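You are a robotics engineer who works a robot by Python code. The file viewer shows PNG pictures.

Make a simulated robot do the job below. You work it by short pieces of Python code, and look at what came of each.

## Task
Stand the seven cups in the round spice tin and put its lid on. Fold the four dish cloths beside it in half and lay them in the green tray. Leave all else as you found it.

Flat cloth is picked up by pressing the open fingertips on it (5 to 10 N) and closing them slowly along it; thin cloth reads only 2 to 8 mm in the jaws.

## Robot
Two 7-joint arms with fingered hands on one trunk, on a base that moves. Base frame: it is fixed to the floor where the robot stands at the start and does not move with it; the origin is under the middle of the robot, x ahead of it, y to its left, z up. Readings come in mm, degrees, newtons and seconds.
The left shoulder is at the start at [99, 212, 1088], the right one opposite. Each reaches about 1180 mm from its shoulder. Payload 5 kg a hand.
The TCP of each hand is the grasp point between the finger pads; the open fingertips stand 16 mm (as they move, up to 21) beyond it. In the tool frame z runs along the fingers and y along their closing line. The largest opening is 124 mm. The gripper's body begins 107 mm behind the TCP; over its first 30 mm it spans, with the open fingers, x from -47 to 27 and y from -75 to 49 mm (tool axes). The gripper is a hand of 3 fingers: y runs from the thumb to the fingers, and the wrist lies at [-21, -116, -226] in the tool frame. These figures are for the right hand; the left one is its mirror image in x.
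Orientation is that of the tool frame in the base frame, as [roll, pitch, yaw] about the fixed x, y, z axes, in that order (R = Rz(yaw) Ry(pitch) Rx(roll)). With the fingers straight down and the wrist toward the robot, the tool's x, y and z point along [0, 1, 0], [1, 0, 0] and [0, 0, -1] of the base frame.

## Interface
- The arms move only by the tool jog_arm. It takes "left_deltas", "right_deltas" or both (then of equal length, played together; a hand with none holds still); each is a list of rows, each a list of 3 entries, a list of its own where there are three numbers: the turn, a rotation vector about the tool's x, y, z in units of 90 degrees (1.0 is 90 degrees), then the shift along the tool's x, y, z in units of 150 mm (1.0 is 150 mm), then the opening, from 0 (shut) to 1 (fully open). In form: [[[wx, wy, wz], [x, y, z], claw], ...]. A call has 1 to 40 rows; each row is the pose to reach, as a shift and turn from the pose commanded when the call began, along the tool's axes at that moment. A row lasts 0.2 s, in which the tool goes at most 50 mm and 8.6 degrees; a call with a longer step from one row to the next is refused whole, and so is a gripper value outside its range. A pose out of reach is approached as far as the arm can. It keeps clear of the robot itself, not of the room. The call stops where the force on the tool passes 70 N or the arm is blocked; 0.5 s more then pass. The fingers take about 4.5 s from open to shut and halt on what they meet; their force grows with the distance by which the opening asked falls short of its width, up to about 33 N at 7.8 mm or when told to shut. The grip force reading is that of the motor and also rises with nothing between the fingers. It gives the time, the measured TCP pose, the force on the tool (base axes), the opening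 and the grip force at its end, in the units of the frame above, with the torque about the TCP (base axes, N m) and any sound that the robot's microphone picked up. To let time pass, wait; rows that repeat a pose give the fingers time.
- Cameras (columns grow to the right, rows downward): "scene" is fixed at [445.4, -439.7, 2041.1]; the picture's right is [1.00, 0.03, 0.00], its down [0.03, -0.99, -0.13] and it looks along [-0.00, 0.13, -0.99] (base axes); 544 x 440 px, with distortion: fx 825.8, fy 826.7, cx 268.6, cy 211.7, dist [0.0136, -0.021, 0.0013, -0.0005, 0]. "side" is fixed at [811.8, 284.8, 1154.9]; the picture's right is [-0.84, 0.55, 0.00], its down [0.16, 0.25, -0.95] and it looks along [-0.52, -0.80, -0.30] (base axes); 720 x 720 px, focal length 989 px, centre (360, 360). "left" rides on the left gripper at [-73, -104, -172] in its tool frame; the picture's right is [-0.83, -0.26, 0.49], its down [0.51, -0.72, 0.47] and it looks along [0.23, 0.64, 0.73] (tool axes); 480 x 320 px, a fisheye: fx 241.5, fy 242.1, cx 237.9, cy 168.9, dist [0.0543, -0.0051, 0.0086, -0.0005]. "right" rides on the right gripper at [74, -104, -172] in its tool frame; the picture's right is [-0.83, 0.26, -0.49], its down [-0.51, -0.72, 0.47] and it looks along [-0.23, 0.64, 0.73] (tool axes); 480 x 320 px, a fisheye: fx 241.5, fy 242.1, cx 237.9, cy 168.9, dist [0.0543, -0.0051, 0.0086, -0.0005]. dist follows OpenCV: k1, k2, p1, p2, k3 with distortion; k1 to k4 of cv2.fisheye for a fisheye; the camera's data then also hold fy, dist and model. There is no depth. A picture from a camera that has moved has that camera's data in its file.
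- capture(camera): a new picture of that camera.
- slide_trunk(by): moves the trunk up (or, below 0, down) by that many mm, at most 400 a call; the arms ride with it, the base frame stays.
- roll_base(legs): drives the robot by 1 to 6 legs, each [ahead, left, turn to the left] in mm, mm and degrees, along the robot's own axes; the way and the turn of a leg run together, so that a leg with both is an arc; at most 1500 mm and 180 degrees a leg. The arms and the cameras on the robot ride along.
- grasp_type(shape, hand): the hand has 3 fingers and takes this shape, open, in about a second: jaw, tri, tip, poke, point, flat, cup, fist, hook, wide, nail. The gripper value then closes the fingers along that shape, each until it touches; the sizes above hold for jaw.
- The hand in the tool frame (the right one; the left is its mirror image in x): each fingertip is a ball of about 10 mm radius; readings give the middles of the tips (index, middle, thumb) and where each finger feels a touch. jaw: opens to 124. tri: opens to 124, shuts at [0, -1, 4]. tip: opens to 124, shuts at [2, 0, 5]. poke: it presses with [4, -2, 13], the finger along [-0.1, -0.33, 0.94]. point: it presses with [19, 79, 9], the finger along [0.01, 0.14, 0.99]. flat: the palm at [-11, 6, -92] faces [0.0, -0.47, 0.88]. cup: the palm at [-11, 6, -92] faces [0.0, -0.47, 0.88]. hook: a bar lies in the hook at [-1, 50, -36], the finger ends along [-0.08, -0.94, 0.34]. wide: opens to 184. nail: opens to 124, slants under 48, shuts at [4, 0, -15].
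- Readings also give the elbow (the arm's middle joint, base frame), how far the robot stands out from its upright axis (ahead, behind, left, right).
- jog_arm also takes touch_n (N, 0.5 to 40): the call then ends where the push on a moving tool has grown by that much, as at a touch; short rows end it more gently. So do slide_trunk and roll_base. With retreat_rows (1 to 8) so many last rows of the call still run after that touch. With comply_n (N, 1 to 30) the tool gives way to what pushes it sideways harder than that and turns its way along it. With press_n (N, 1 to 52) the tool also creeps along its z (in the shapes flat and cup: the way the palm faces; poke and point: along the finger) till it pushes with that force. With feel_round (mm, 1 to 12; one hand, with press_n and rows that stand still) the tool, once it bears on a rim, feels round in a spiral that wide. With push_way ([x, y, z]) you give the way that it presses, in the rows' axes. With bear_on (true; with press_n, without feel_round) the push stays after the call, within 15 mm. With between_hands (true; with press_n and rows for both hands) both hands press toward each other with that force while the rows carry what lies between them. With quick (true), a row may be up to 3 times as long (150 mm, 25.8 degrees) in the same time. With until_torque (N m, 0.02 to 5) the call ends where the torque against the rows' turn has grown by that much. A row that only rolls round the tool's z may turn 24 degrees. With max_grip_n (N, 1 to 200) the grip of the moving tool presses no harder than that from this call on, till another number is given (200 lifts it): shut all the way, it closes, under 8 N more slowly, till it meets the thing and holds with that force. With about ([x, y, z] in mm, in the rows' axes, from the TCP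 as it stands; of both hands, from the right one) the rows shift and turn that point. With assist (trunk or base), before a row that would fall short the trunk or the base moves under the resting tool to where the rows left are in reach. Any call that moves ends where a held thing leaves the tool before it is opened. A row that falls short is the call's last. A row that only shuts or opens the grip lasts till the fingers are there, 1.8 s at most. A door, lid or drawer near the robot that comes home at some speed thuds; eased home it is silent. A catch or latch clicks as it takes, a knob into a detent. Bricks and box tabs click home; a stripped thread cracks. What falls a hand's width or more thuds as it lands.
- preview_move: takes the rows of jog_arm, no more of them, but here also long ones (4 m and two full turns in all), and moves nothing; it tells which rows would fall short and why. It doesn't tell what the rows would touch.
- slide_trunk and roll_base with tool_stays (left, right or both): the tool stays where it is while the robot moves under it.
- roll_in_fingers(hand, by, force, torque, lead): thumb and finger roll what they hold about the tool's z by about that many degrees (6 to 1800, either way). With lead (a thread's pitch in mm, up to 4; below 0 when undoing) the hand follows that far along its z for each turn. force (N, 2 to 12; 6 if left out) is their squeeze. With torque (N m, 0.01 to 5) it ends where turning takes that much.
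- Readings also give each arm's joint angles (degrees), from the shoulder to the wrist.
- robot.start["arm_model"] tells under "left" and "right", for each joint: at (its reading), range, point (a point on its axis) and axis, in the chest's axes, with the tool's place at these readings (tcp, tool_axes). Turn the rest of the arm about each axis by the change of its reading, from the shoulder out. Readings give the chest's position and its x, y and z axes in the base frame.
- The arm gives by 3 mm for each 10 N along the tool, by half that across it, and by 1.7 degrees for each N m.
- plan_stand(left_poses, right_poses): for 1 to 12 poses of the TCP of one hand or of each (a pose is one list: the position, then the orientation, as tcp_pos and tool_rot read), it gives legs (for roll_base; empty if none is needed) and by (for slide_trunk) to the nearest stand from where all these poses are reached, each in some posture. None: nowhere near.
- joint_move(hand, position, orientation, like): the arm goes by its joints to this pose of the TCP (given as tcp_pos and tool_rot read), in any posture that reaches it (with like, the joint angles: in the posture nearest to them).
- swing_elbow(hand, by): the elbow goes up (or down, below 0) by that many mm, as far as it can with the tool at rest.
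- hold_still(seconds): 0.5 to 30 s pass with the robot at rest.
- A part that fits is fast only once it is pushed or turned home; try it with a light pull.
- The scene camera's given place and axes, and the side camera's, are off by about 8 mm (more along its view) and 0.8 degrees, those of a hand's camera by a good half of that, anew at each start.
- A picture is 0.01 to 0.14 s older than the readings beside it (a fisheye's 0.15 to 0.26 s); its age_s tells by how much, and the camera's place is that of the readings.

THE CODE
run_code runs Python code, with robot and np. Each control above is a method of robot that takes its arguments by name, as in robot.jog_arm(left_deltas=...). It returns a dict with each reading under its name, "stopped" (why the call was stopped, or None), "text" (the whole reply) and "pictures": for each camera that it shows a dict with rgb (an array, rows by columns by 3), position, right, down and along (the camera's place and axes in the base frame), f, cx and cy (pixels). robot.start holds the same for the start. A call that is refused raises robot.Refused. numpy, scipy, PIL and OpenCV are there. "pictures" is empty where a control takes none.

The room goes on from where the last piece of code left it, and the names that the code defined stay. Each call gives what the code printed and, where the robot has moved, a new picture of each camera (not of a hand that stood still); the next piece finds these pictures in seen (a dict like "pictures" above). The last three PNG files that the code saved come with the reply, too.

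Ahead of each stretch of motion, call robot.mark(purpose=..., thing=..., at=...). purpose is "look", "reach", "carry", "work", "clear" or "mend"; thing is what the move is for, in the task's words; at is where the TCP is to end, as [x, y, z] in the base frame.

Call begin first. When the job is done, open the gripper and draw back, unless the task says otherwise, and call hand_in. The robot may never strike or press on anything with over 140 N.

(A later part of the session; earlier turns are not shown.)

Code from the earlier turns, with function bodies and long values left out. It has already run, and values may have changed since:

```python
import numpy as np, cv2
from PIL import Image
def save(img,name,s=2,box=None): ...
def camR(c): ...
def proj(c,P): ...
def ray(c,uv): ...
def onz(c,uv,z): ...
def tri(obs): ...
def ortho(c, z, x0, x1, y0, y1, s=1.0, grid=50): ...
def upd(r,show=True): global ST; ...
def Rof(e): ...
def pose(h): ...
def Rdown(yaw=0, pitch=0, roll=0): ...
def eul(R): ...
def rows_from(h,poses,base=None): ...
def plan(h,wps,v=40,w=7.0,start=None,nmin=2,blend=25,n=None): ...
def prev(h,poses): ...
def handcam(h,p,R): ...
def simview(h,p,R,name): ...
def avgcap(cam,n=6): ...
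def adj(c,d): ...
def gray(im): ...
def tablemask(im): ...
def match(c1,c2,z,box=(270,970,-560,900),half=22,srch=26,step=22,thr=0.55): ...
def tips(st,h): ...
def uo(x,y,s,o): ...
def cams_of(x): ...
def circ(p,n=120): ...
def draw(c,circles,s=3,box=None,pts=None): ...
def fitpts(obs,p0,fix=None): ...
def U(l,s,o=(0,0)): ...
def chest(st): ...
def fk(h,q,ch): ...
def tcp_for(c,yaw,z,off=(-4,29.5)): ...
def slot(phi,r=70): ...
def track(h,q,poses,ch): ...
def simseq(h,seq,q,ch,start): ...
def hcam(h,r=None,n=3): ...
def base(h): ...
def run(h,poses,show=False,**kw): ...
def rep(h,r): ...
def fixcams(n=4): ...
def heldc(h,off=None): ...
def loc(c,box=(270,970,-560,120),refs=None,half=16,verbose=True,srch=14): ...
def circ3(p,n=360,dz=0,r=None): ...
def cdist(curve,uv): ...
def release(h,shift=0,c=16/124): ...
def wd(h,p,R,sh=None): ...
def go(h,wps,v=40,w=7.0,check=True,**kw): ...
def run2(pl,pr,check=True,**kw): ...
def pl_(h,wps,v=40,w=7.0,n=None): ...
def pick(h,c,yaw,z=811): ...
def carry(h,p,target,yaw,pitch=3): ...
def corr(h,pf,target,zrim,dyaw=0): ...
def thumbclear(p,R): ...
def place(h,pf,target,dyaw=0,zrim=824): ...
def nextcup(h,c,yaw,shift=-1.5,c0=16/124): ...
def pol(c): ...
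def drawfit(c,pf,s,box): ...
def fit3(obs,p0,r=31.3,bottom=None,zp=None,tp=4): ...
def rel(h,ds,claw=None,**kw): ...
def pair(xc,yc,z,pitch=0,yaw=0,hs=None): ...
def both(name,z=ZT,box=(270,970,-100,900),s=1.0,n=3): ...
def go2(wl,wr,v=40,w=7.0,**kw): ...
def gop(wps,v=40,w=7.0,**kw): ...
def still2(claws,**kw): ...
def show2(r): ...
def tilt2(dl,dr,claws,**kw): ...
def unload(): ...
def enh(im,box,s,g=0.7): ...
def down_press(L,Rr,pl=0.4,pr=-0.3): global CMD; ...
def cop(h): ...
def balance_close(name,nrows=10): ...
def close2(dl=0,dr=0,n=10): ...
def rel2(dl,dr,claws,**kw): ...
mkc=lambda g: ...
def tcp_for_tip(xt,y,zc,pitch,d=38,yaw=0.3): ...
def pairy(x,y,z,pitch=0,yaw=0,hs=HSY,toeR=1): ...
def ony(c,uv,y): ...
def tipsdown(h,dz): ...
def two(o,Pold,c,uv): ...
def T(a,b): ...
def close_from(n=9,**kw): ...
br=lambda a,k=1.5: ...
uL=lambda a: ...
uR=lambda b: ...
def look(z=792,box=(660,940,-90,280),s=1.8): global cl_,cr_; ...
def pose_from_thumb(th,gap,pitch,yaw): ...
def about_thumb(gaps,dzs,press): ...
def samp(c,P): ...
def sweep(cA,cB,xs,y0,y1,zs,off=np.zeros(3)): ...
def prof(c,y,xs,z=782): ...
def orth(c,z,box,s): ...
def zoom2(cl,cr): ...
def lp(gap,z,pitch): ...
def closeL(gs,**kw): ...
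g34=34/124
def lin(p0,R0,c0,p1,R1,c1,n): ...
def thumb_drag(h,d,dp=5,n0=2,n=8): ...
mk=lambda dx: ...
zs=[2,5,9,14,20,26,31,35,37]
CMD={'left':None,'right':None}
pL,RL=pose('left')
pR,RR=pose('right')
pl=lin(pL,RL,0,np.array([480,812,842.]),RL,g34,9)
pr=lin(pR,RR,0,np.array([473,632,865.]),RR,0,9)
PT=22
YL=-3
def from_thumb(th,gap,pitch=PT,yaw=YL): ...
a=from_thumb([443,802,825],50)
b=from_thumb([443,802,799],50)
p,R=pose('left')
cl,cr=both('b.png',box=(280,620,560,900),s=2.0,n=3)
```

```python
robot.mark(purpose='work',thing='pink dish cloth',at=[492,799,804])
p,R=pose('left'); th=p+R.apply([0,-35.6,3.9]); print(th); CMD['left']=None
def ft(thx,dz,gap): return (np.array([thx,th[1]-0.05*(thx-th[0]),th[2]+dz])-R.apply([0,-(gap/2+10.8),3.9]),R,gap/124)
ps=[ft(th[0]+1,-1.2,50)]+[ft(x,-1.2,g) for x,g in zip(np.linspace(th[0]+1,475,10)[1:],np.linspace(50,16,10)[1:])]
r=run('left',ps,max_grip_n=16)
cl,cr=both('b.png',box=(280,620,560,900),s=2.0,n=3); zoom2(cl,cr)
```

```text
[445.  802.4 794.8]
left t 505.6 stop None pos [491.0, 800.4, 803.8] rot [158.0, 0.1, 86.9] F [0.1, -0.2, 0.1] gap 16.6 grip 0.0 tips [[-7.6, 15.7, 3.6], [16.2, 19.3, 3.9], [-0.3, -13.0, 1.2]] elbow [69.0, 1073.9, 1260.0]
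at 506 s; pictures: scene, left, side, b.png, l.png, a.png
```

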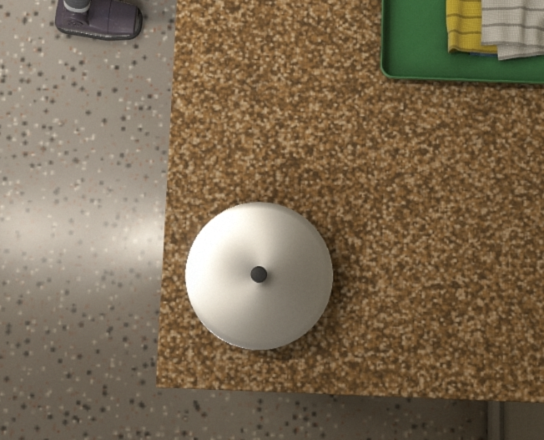

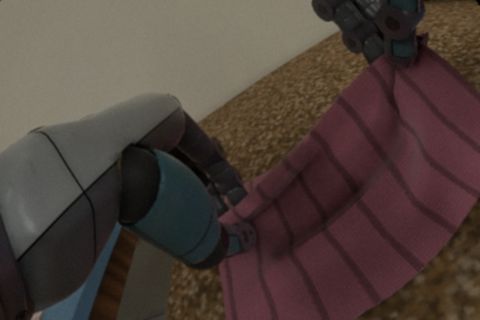

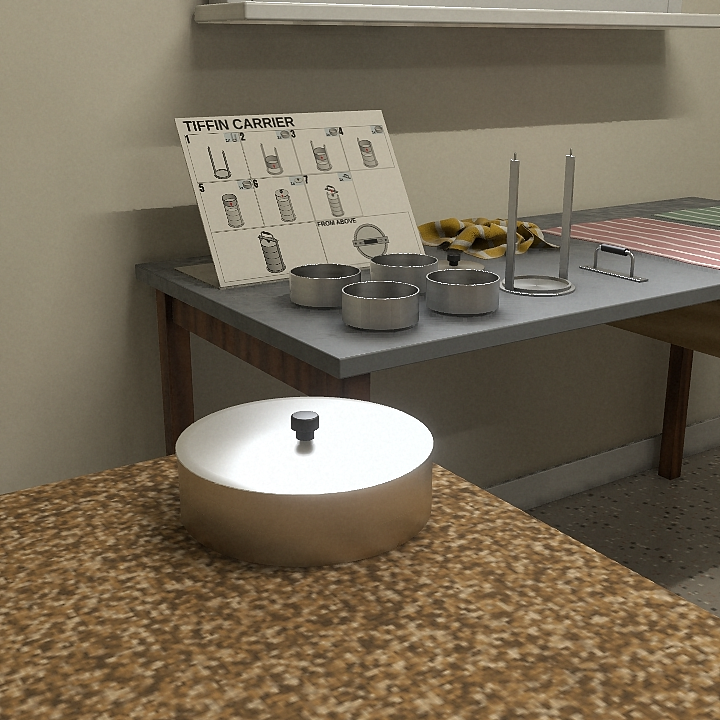

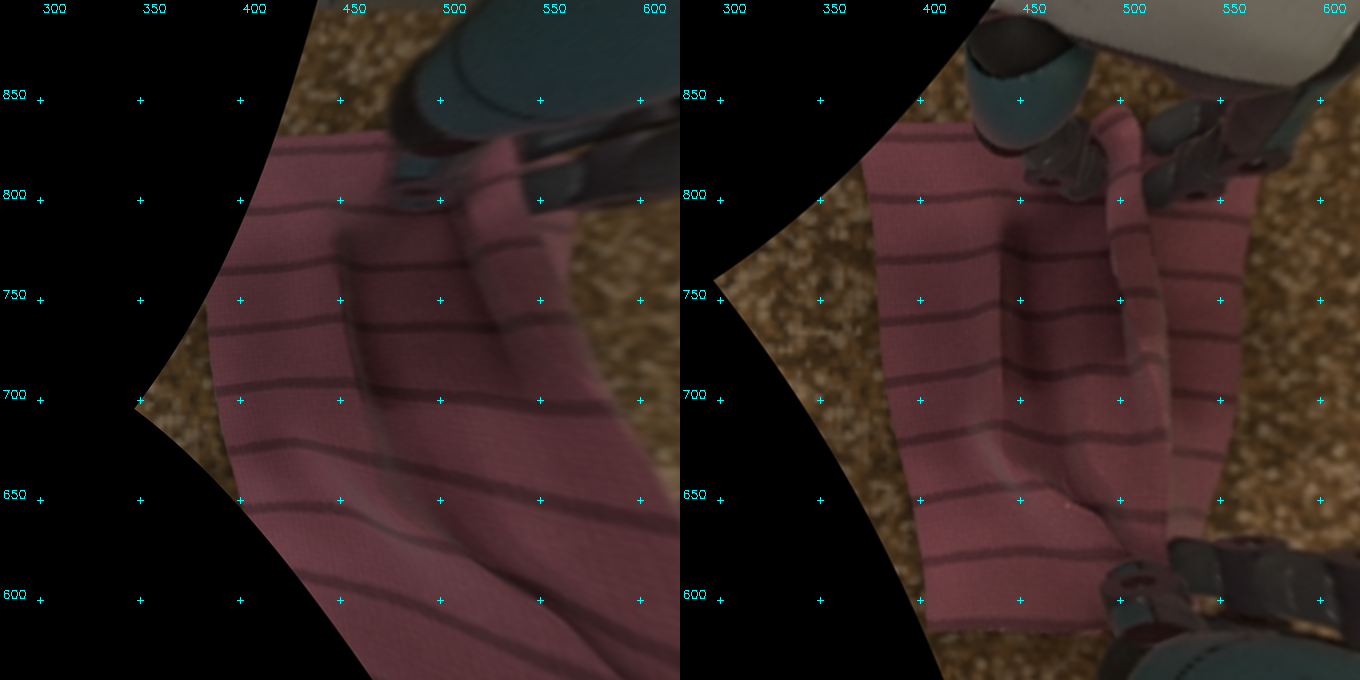

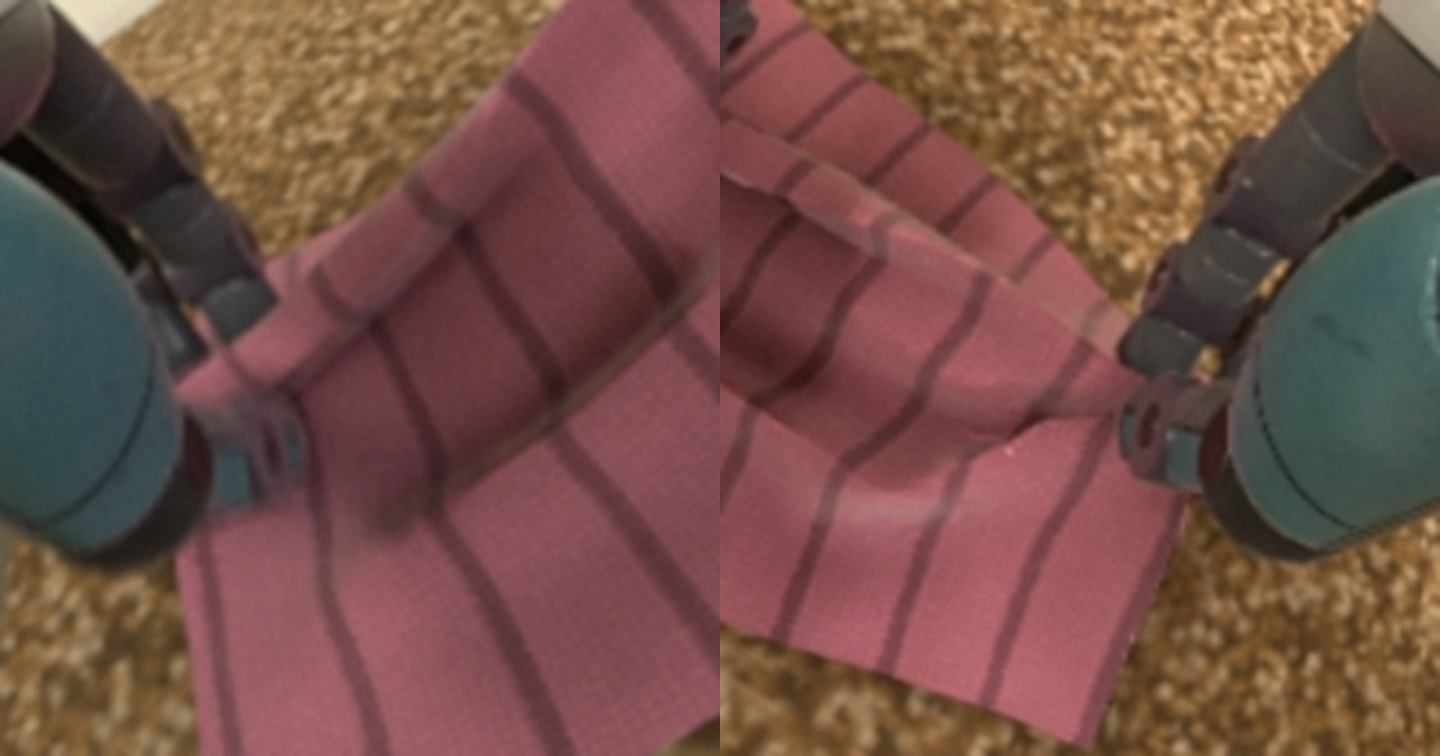

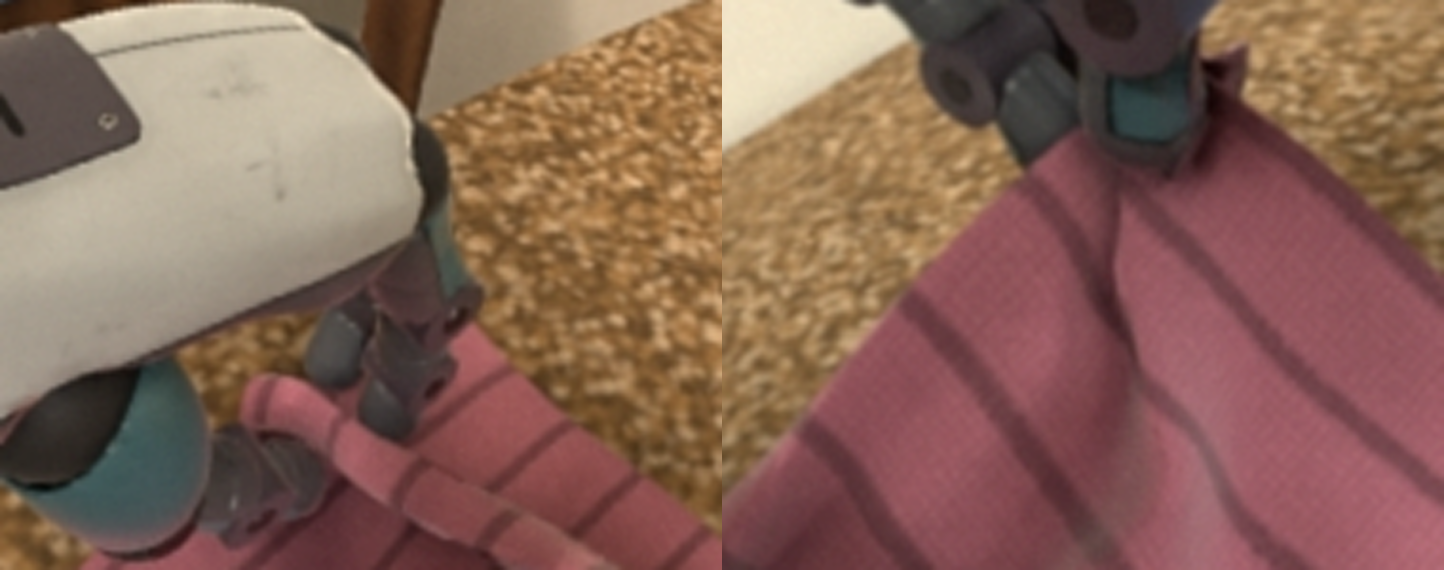

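```python
robot.mark(purpose='mend',thing='pink dish cloth',at=[492,799,802])
ps=[ft(x,dz,g) for x,dz,g in zip(np.linspace(475,446,8)[1:],[2,3.5,4,4,4,3,1],np.linspace(16,50,8)[1:])]+[ft(446,-2.0,50)]
r=run('left',ps)
ps=[ft(x,dz,g) for x,dz,g in zip(np.linspace(446,464,6)[1:],[-3.2,-4.2,-4.5,-4.5,-4.5],np.linspace(50,33,6)[1:])]
r=run('left',ps,max_grip_n=16)
cl,cr=both('b.png',box=(280,620,560,900),s=2.0,n=3); zoom2(cl,cr)
```

```text
left t 508.0 stop None pos [477.1, 800.8, 810.1] rot [158.0, 0.1, 86.9] F [-0.2, 0.1, 3.3] gap 49.0 grip 0.1 tips [[-9.3, 33.8, 5.8], [16.1, 34.8, 5.0], [0.6, -33.9, 2.5]] elbow [60.8, 1076.0, 1269.0]
    left_touch : [None, None, [-4.0, -38.9, 16.2]]
left t 509.5 stop None pos [487.9, 799.3, 806.1] rot [158.1, 0.2, 87.0] F [-0.6, -0.5, 7.3] gap 32.5 grip 0.0 tips [[-9.0, 26.2, 4.9], [16.5, 27.3, 4.7], [0.1, -23.4, 3.3]] elbow [67.1, 1074.0, 1262.0]
    left_touch : [None, None, [-5.0, -27.9, 16.2]]
at 509 s; pictures: scene, left, side, b.png, l.png, a.png
```

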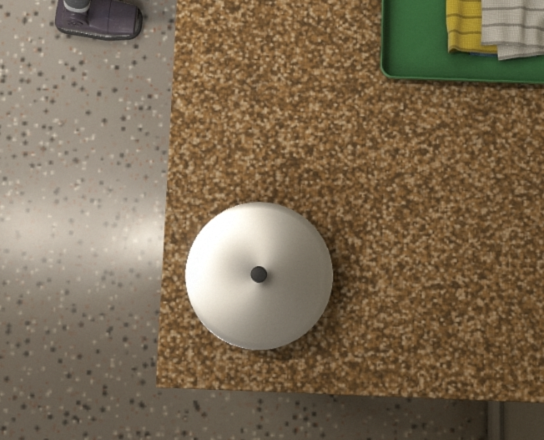

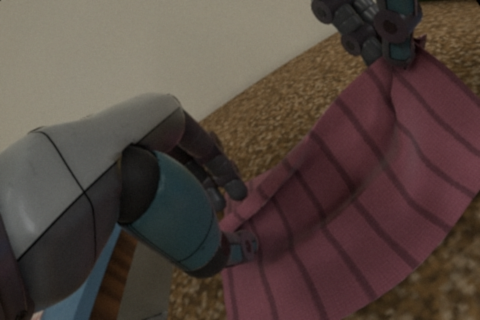

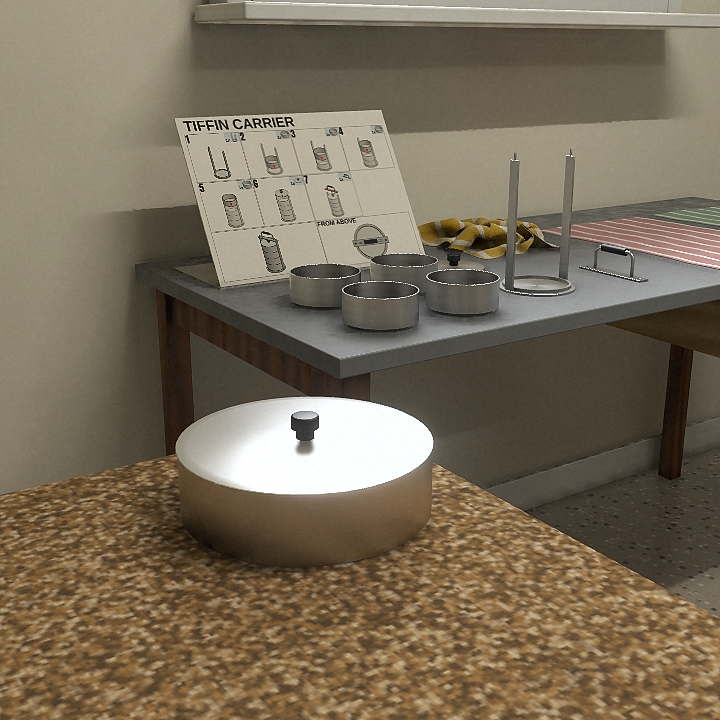

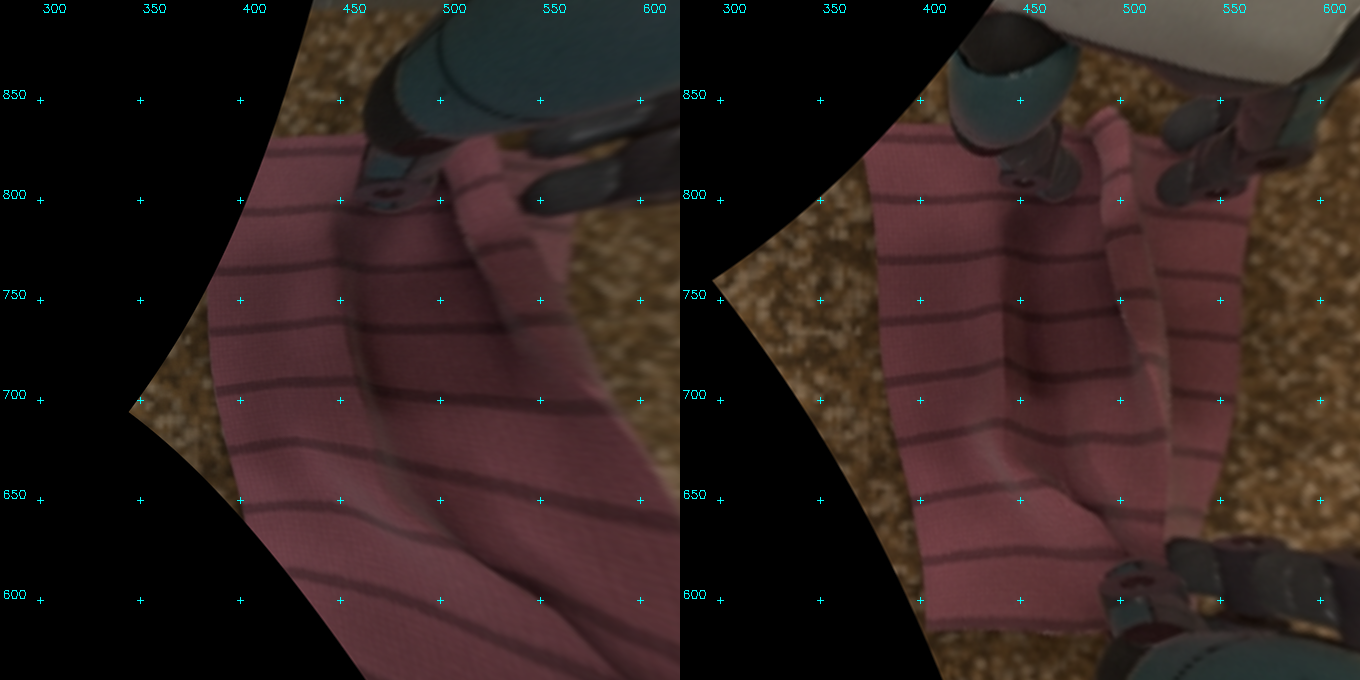

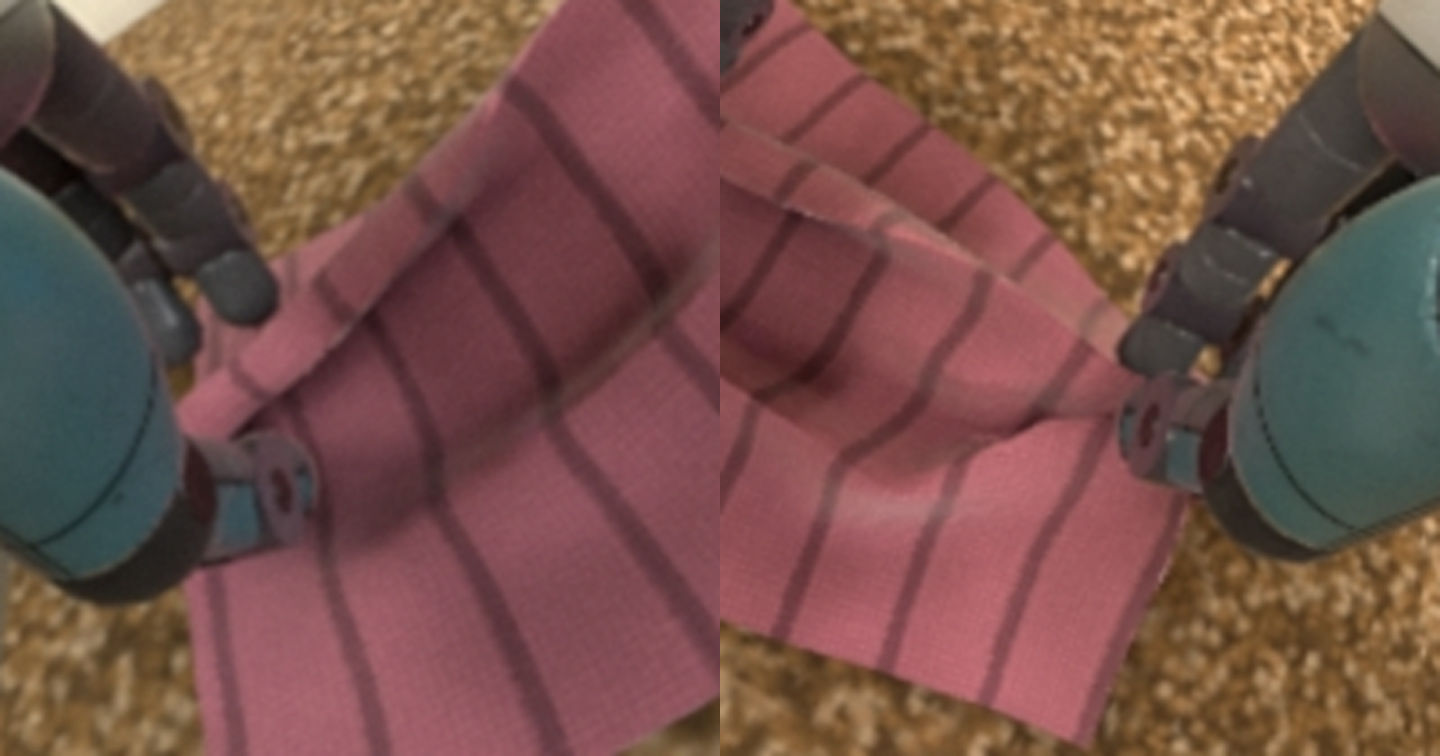

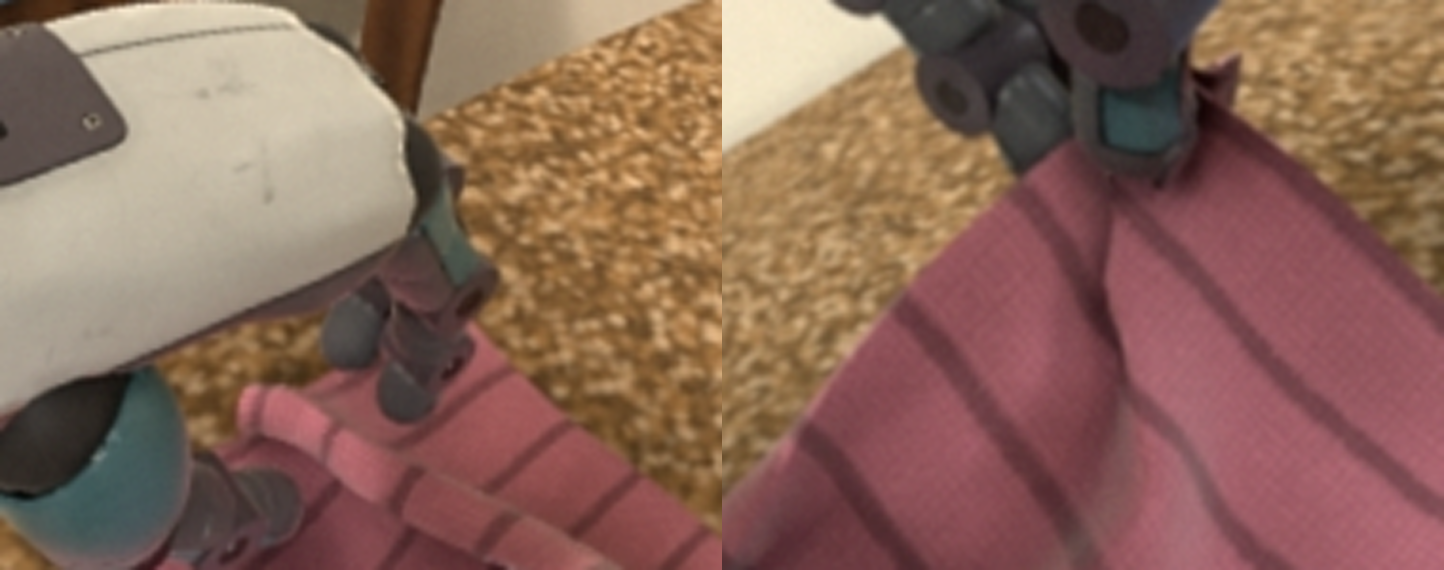

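```python
robot.mark(purpose='work',thing='pink dish cloth',at=[481,800,806])
CMD['left']=None
ps=[from_thumb([x,800.5,z],g,pitch=pt) for x,z,g,pt in zip([468,469,470,470.5,471,471,471,471],[797,797.5,797.5,797.5,797,797,797,797],[33,28,23,18,13,8,3,0],[24,26,28,30,31,32,32,32])]
r=run('left',ps+[ps[-1]]*2,max_grip_n=18)
cl,cr=both('b.png',box=(280,620,560,900),s=2.0,n=3); zoom2(cl,cr)
```

```text
left t 512.0 stop None pos [478.4, 800.6, 804.3] rot [148.1, 0.1, 87.2] F [0.8, -1.3, 3.4] gap 0.0 grip 18.4 tips [[-8.8, 5.9, 6.5], [16.5, 4.9, 4.7], [-0.1, -11.2, 4.8]] elbow [64.0, 1073.0, 1250.1]
    left_mean force : [1.06, -0.54, 2.28]
    left_touch : [None, None, [-4.9, -16.2, 17.3]]
    right_mean force : [-0.35, 1.09, -0.47]
at 512 s; pictures: scene, left, side, b.png, l.png, a.png
```

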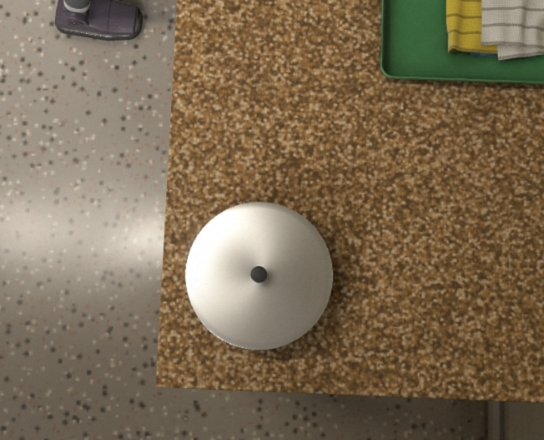

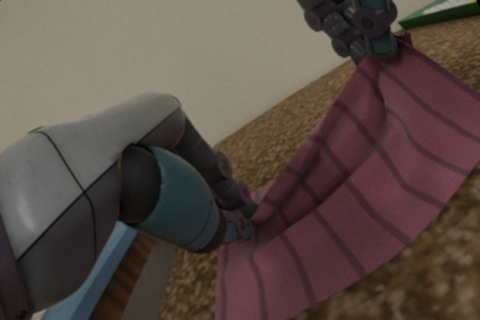

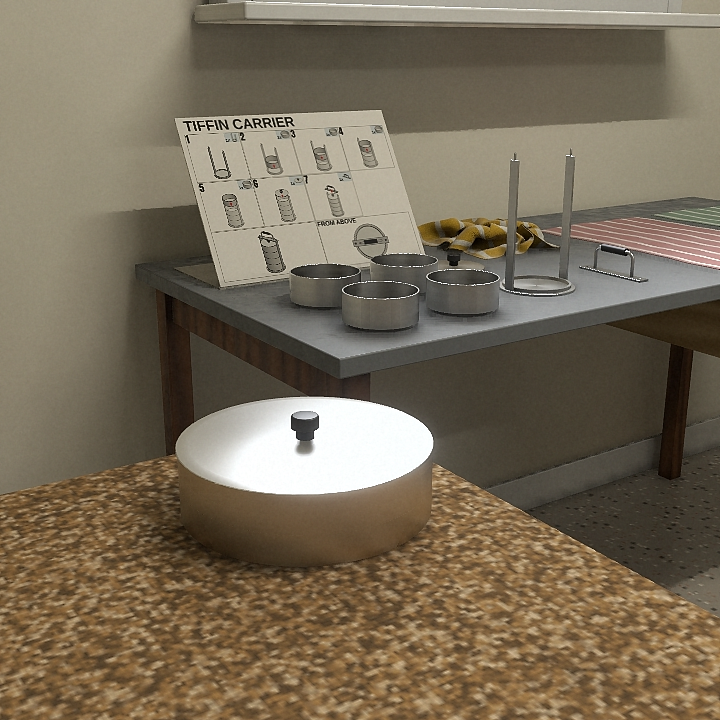

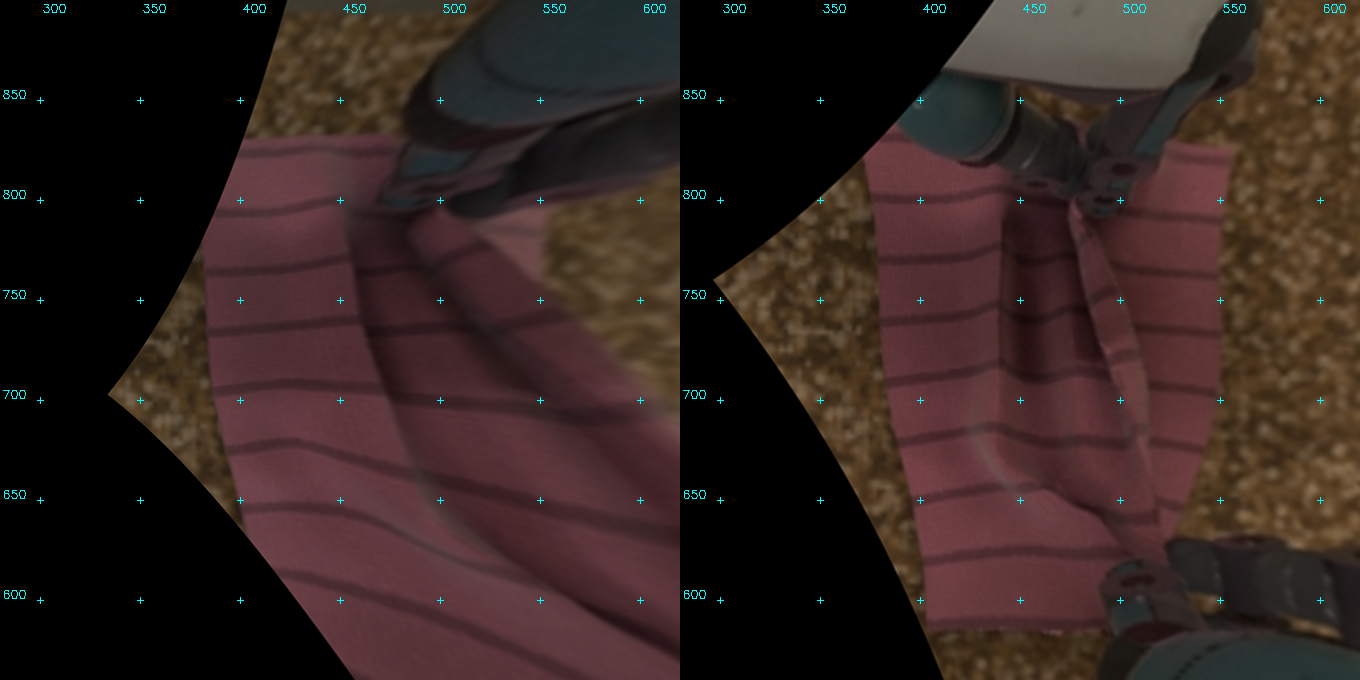

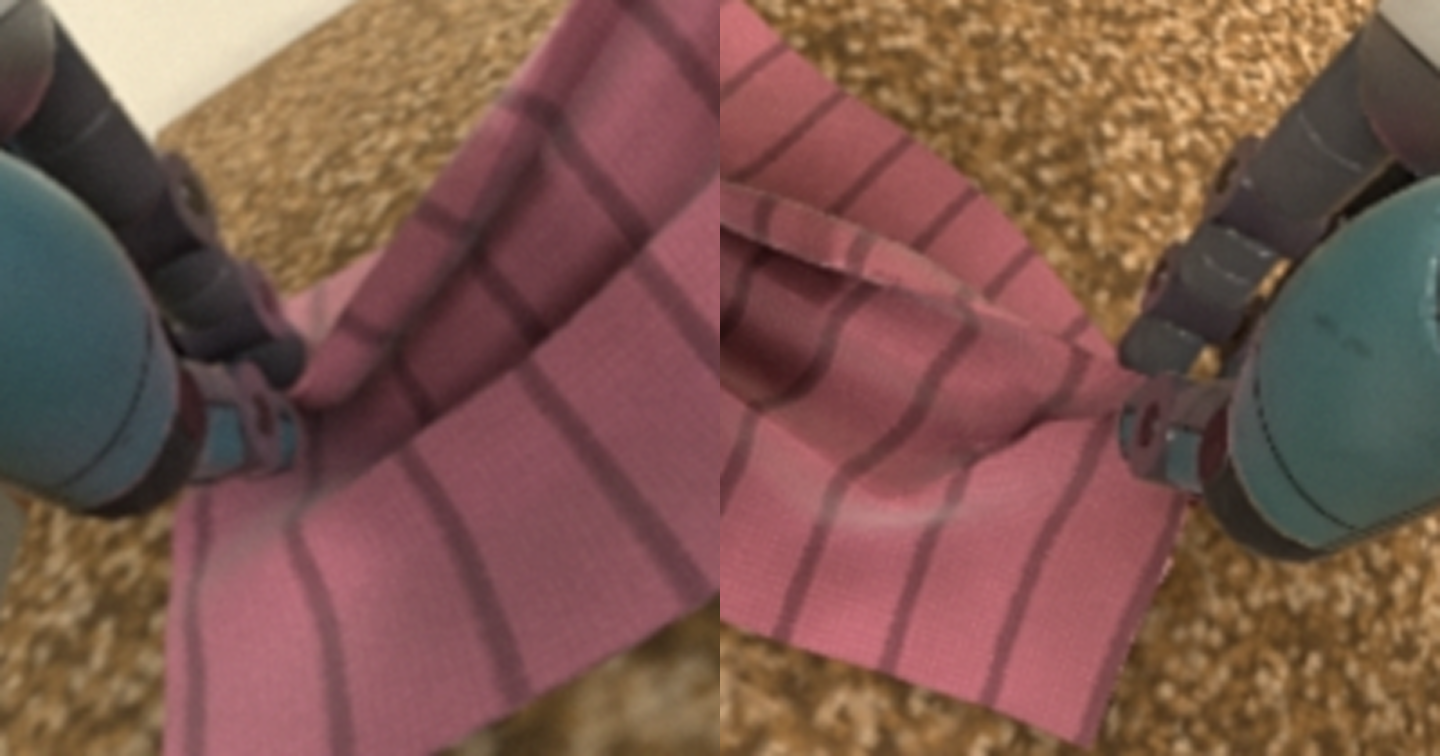

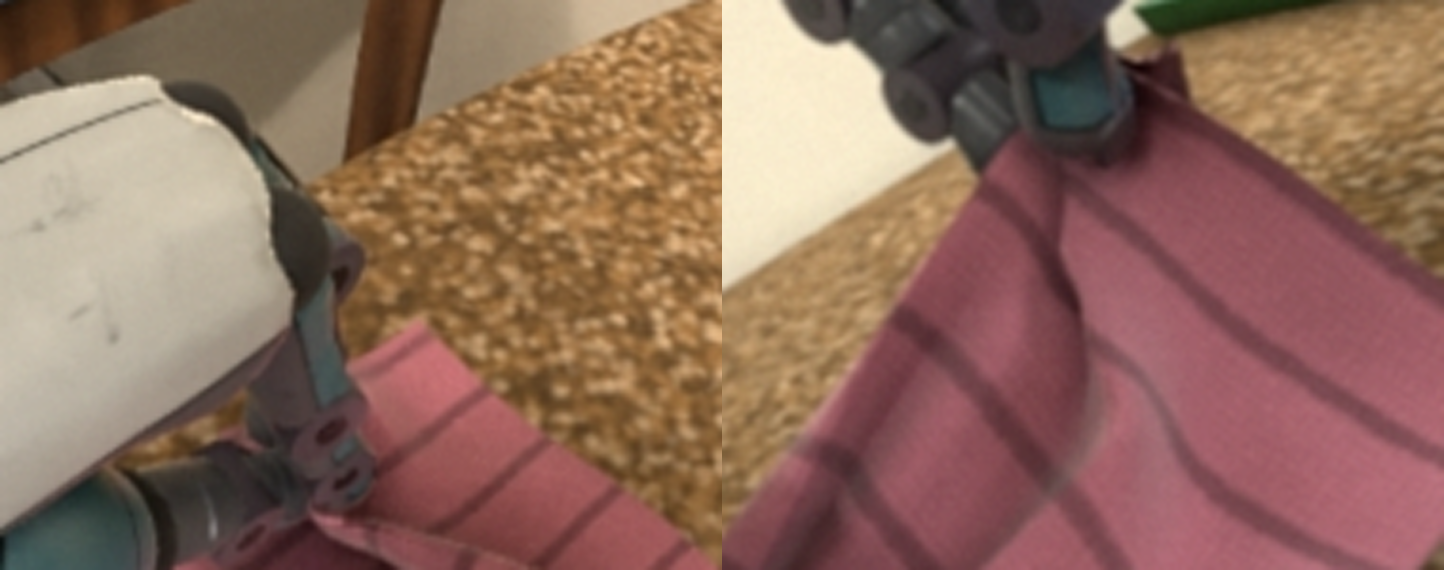

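```python
robot.mark(purpose='carry',thing='pink dish cloth',at=[476,808,865])
p,R=pose('left'); CMD['left']=None
ps=[(p+[0,0,2],R,0)]+lin(p+[0,0,2],R,0,np.array([476,807.5,864.]),Rdown(-5,12),0,10)
r=run('left',ps)
cl,cr=both('b.png',box=(280,620,560,900),s=2.0,n=3); zoom2(cl,cr)
```

```text
left t 514.9 stop None pos [475.8, 806.8, 863.2] rot [167.8, -0.2, 84.5] F [0.2, -0.2, -0.1] gap 0.0 grip 18.2 tips [[-10.5, 3.1, 5.4], [15.8, 5.5, 5.0], [0.9, -9.6, 4.5]] elbow [38.0, 1080.9, 1306.9]
at 515 s; pictures: scene, left, side, b.png, l.png, a.png
```

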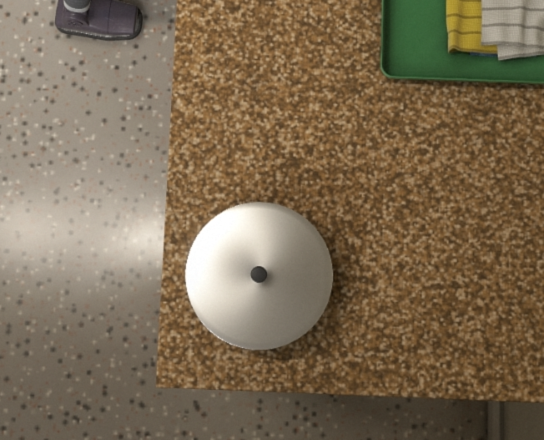

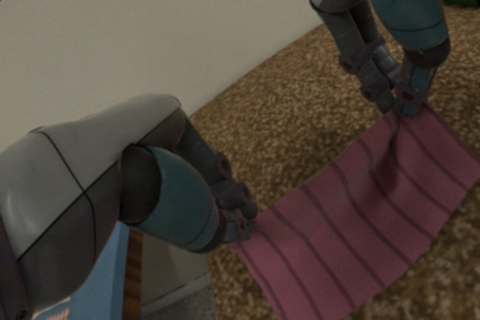

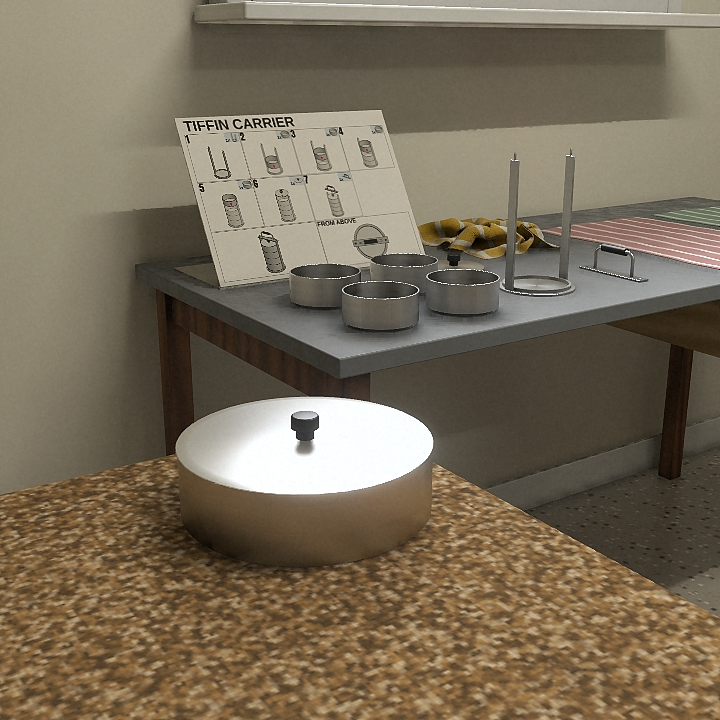

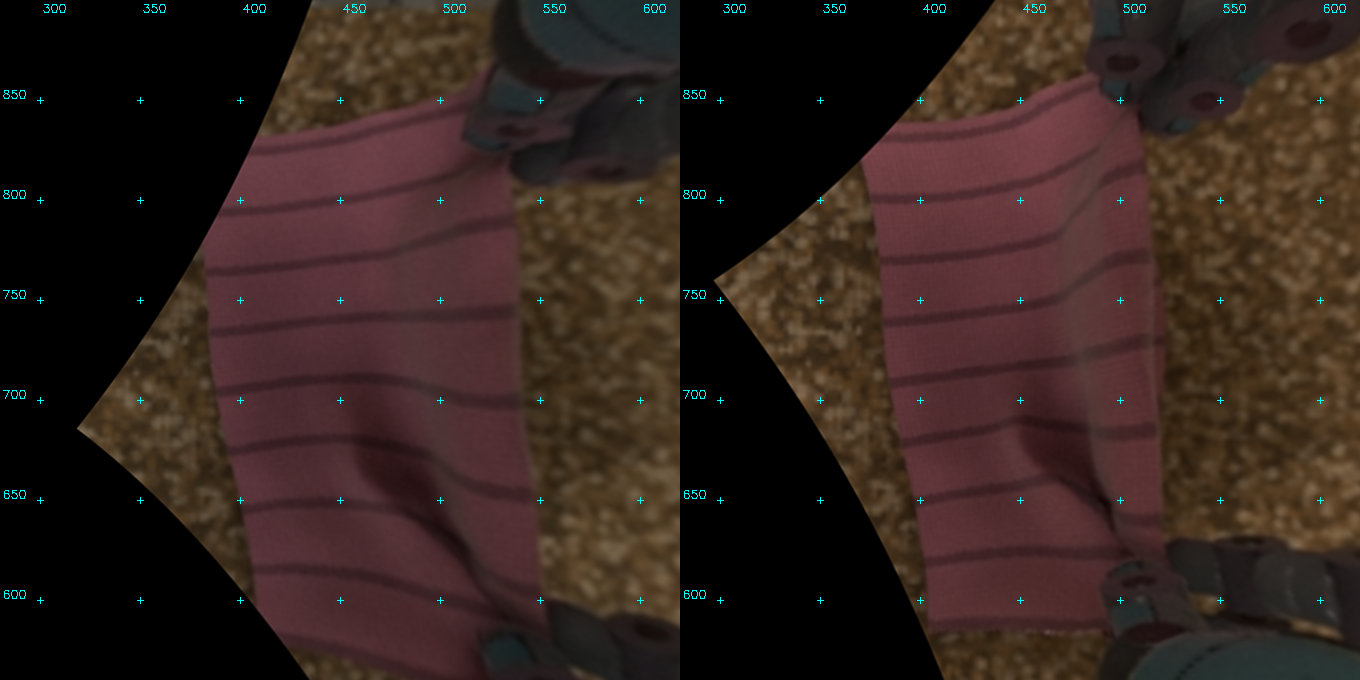

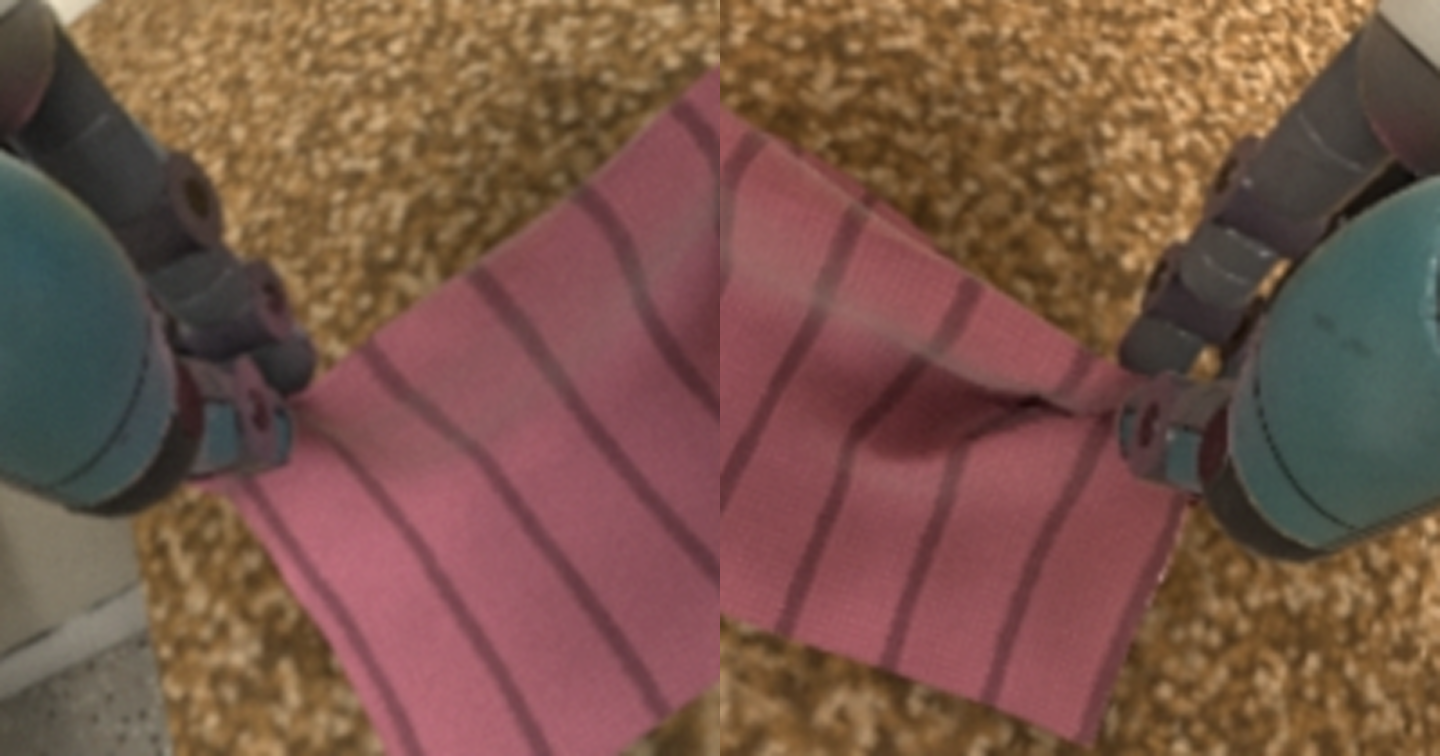

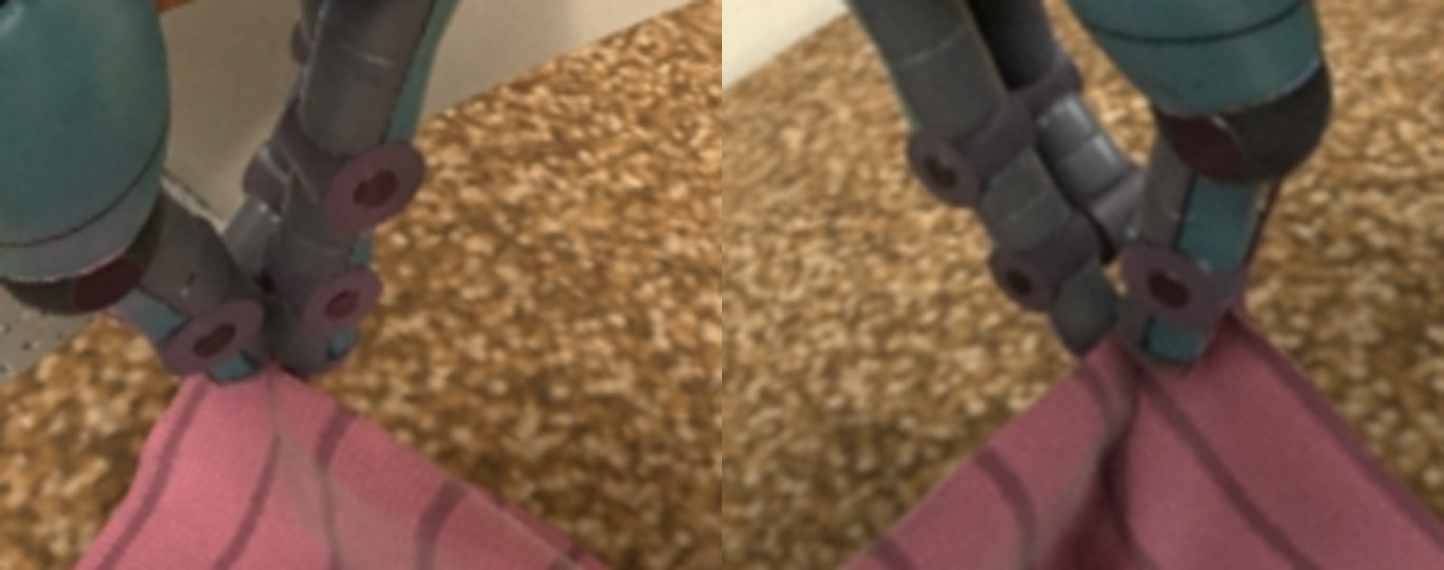

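```python
robot.mark(purpose='carry',thing='pink dish cloth',at=[765,105,962])
def PP(x,yl,sp,zl,zr,pl_=12,pr_=0,dx=0):
    return (np.array([x+dx,yl,zl],float),Rdown(-5,pl_)),(np.array([x,yl-sp,zr],float),Rdown(5.5,pr_))
W=[(PP(505,795,175,925,925),16),(PP(590,660,174,965,965),32),(PP(730,300,172,968,968),36),(PP(765,191,171,965,965),20)]
wl=[(w[0][0][0],w[0][0][1],0,w[1]) for w in W]; wr=[(w[0][1][0],w[0][1][1],0,w[1]) for w in W]
a_=pl_('left',wl,30,7); b_=pl_('right',wr,30,7); n=max(len(a_),len(b_)); a_=pl_('left',wl,30,7,n=n); b_=pl_('right',wr,30,7,n=n)
print(n,[round(float(np.linalg.norm(x[0]-y[0])),1) for x,y in zip(a_,b_)])
print(robot.preview_move(left_deltas=rows_from('left',a_,base('left')),right_deltas=rows_from('right',b_,base('right')))['text'])
```

```text
28 [175.5, 175.3, 175.2, 175.1, 174.6, 174.0, 173.8, 173.2, 173.7, 173.0, 172.8, 172.7, 172.0, 172.0, 172.6, 172.0, 171.9, 171.9, 171.2, 171.9, 171.3, 171.5, 171.5, 171.1, 171.1, 171.4, 171.0, 171.0]
every row is in reach
left fingertips at the last pose, as now bent (base frame): [[765.0, 178.0, 958.0], [769.0, 204.0, 958.0], [754.0, 191.0, 956.0]]
right fingertips at the last pose, as now bent (base frame): [[776.0, 30.0, 960.0], [772.0, 6.0, 960.0], [759.0, 22.0, 963.0]]
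at 515 s; pictures: scene, side
```

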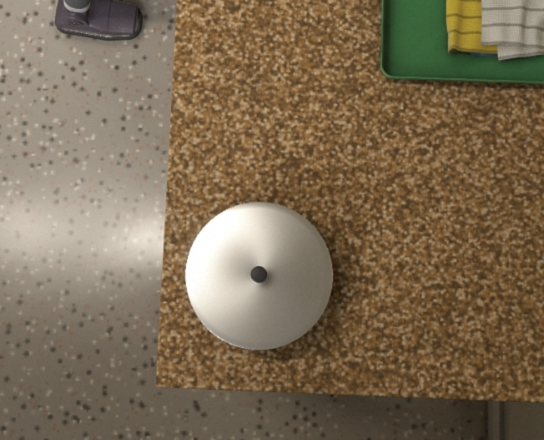

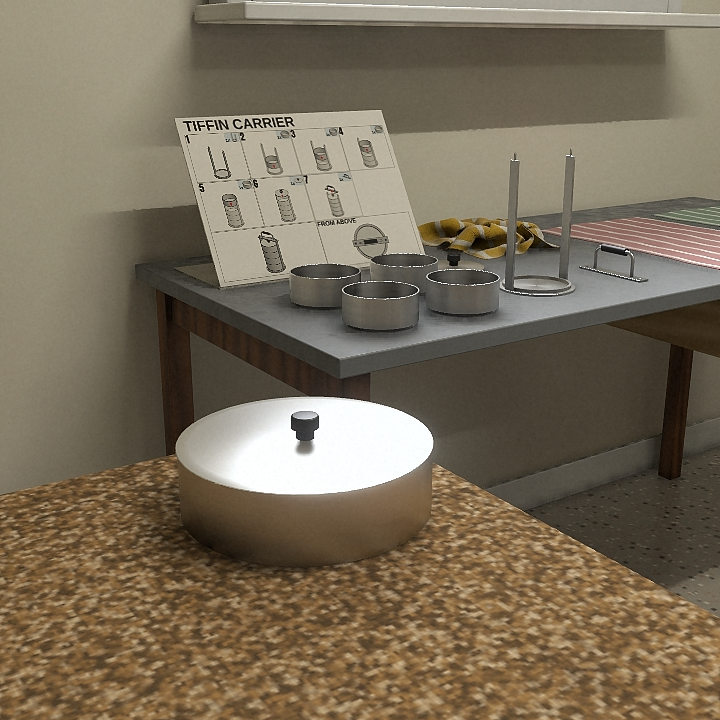

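```python
r=run2(a_,b_)
cl=hcam('left',n=4); cr=hcam('right',n=4)
A=cv2.resize(br(cl['rgb'][50:320,190:480],1.5),None,fx=2.6,fy=2.6,interpolation=cv2.INTER_CUBIC); B=cv2.resize(br(cr['rgb'][50:320,0:290],1.5),None,fx=2.6,fy=2.6,interpolation=cv2.INTER_CUBIC)
Image.fromarray(np.concatenate([A,B],1)).save('l.png')
```

```text
left t 521.0 stop None pos [761.9, 189.6, 962.2] rot [167.9, -0.2, 84.5] F [0.1, 0.1, 0.2] gap 0.0 grip 17.7 tips [[-11.5, 2.0, 4.7], [15.8, 5.5, 5.0], [2.4, -9.7, 4.1]] elbow [451.8, 641.1, 1147.0]
right pos [765.7, 20.0, 964.7] rot [180.0, 0.0, 95.4] F [-0.2, 0.9, 0.3] gap 0.0 grip 19.6 tips [[8.8, 12.6, 4.6], [-14.5, 5.5, 4.7], [1.8, -5.5, 1.6]] elbow [247.9, -170.9, 1104.0]
at 522 s; pictures: scene, right, left, side, l.png
```

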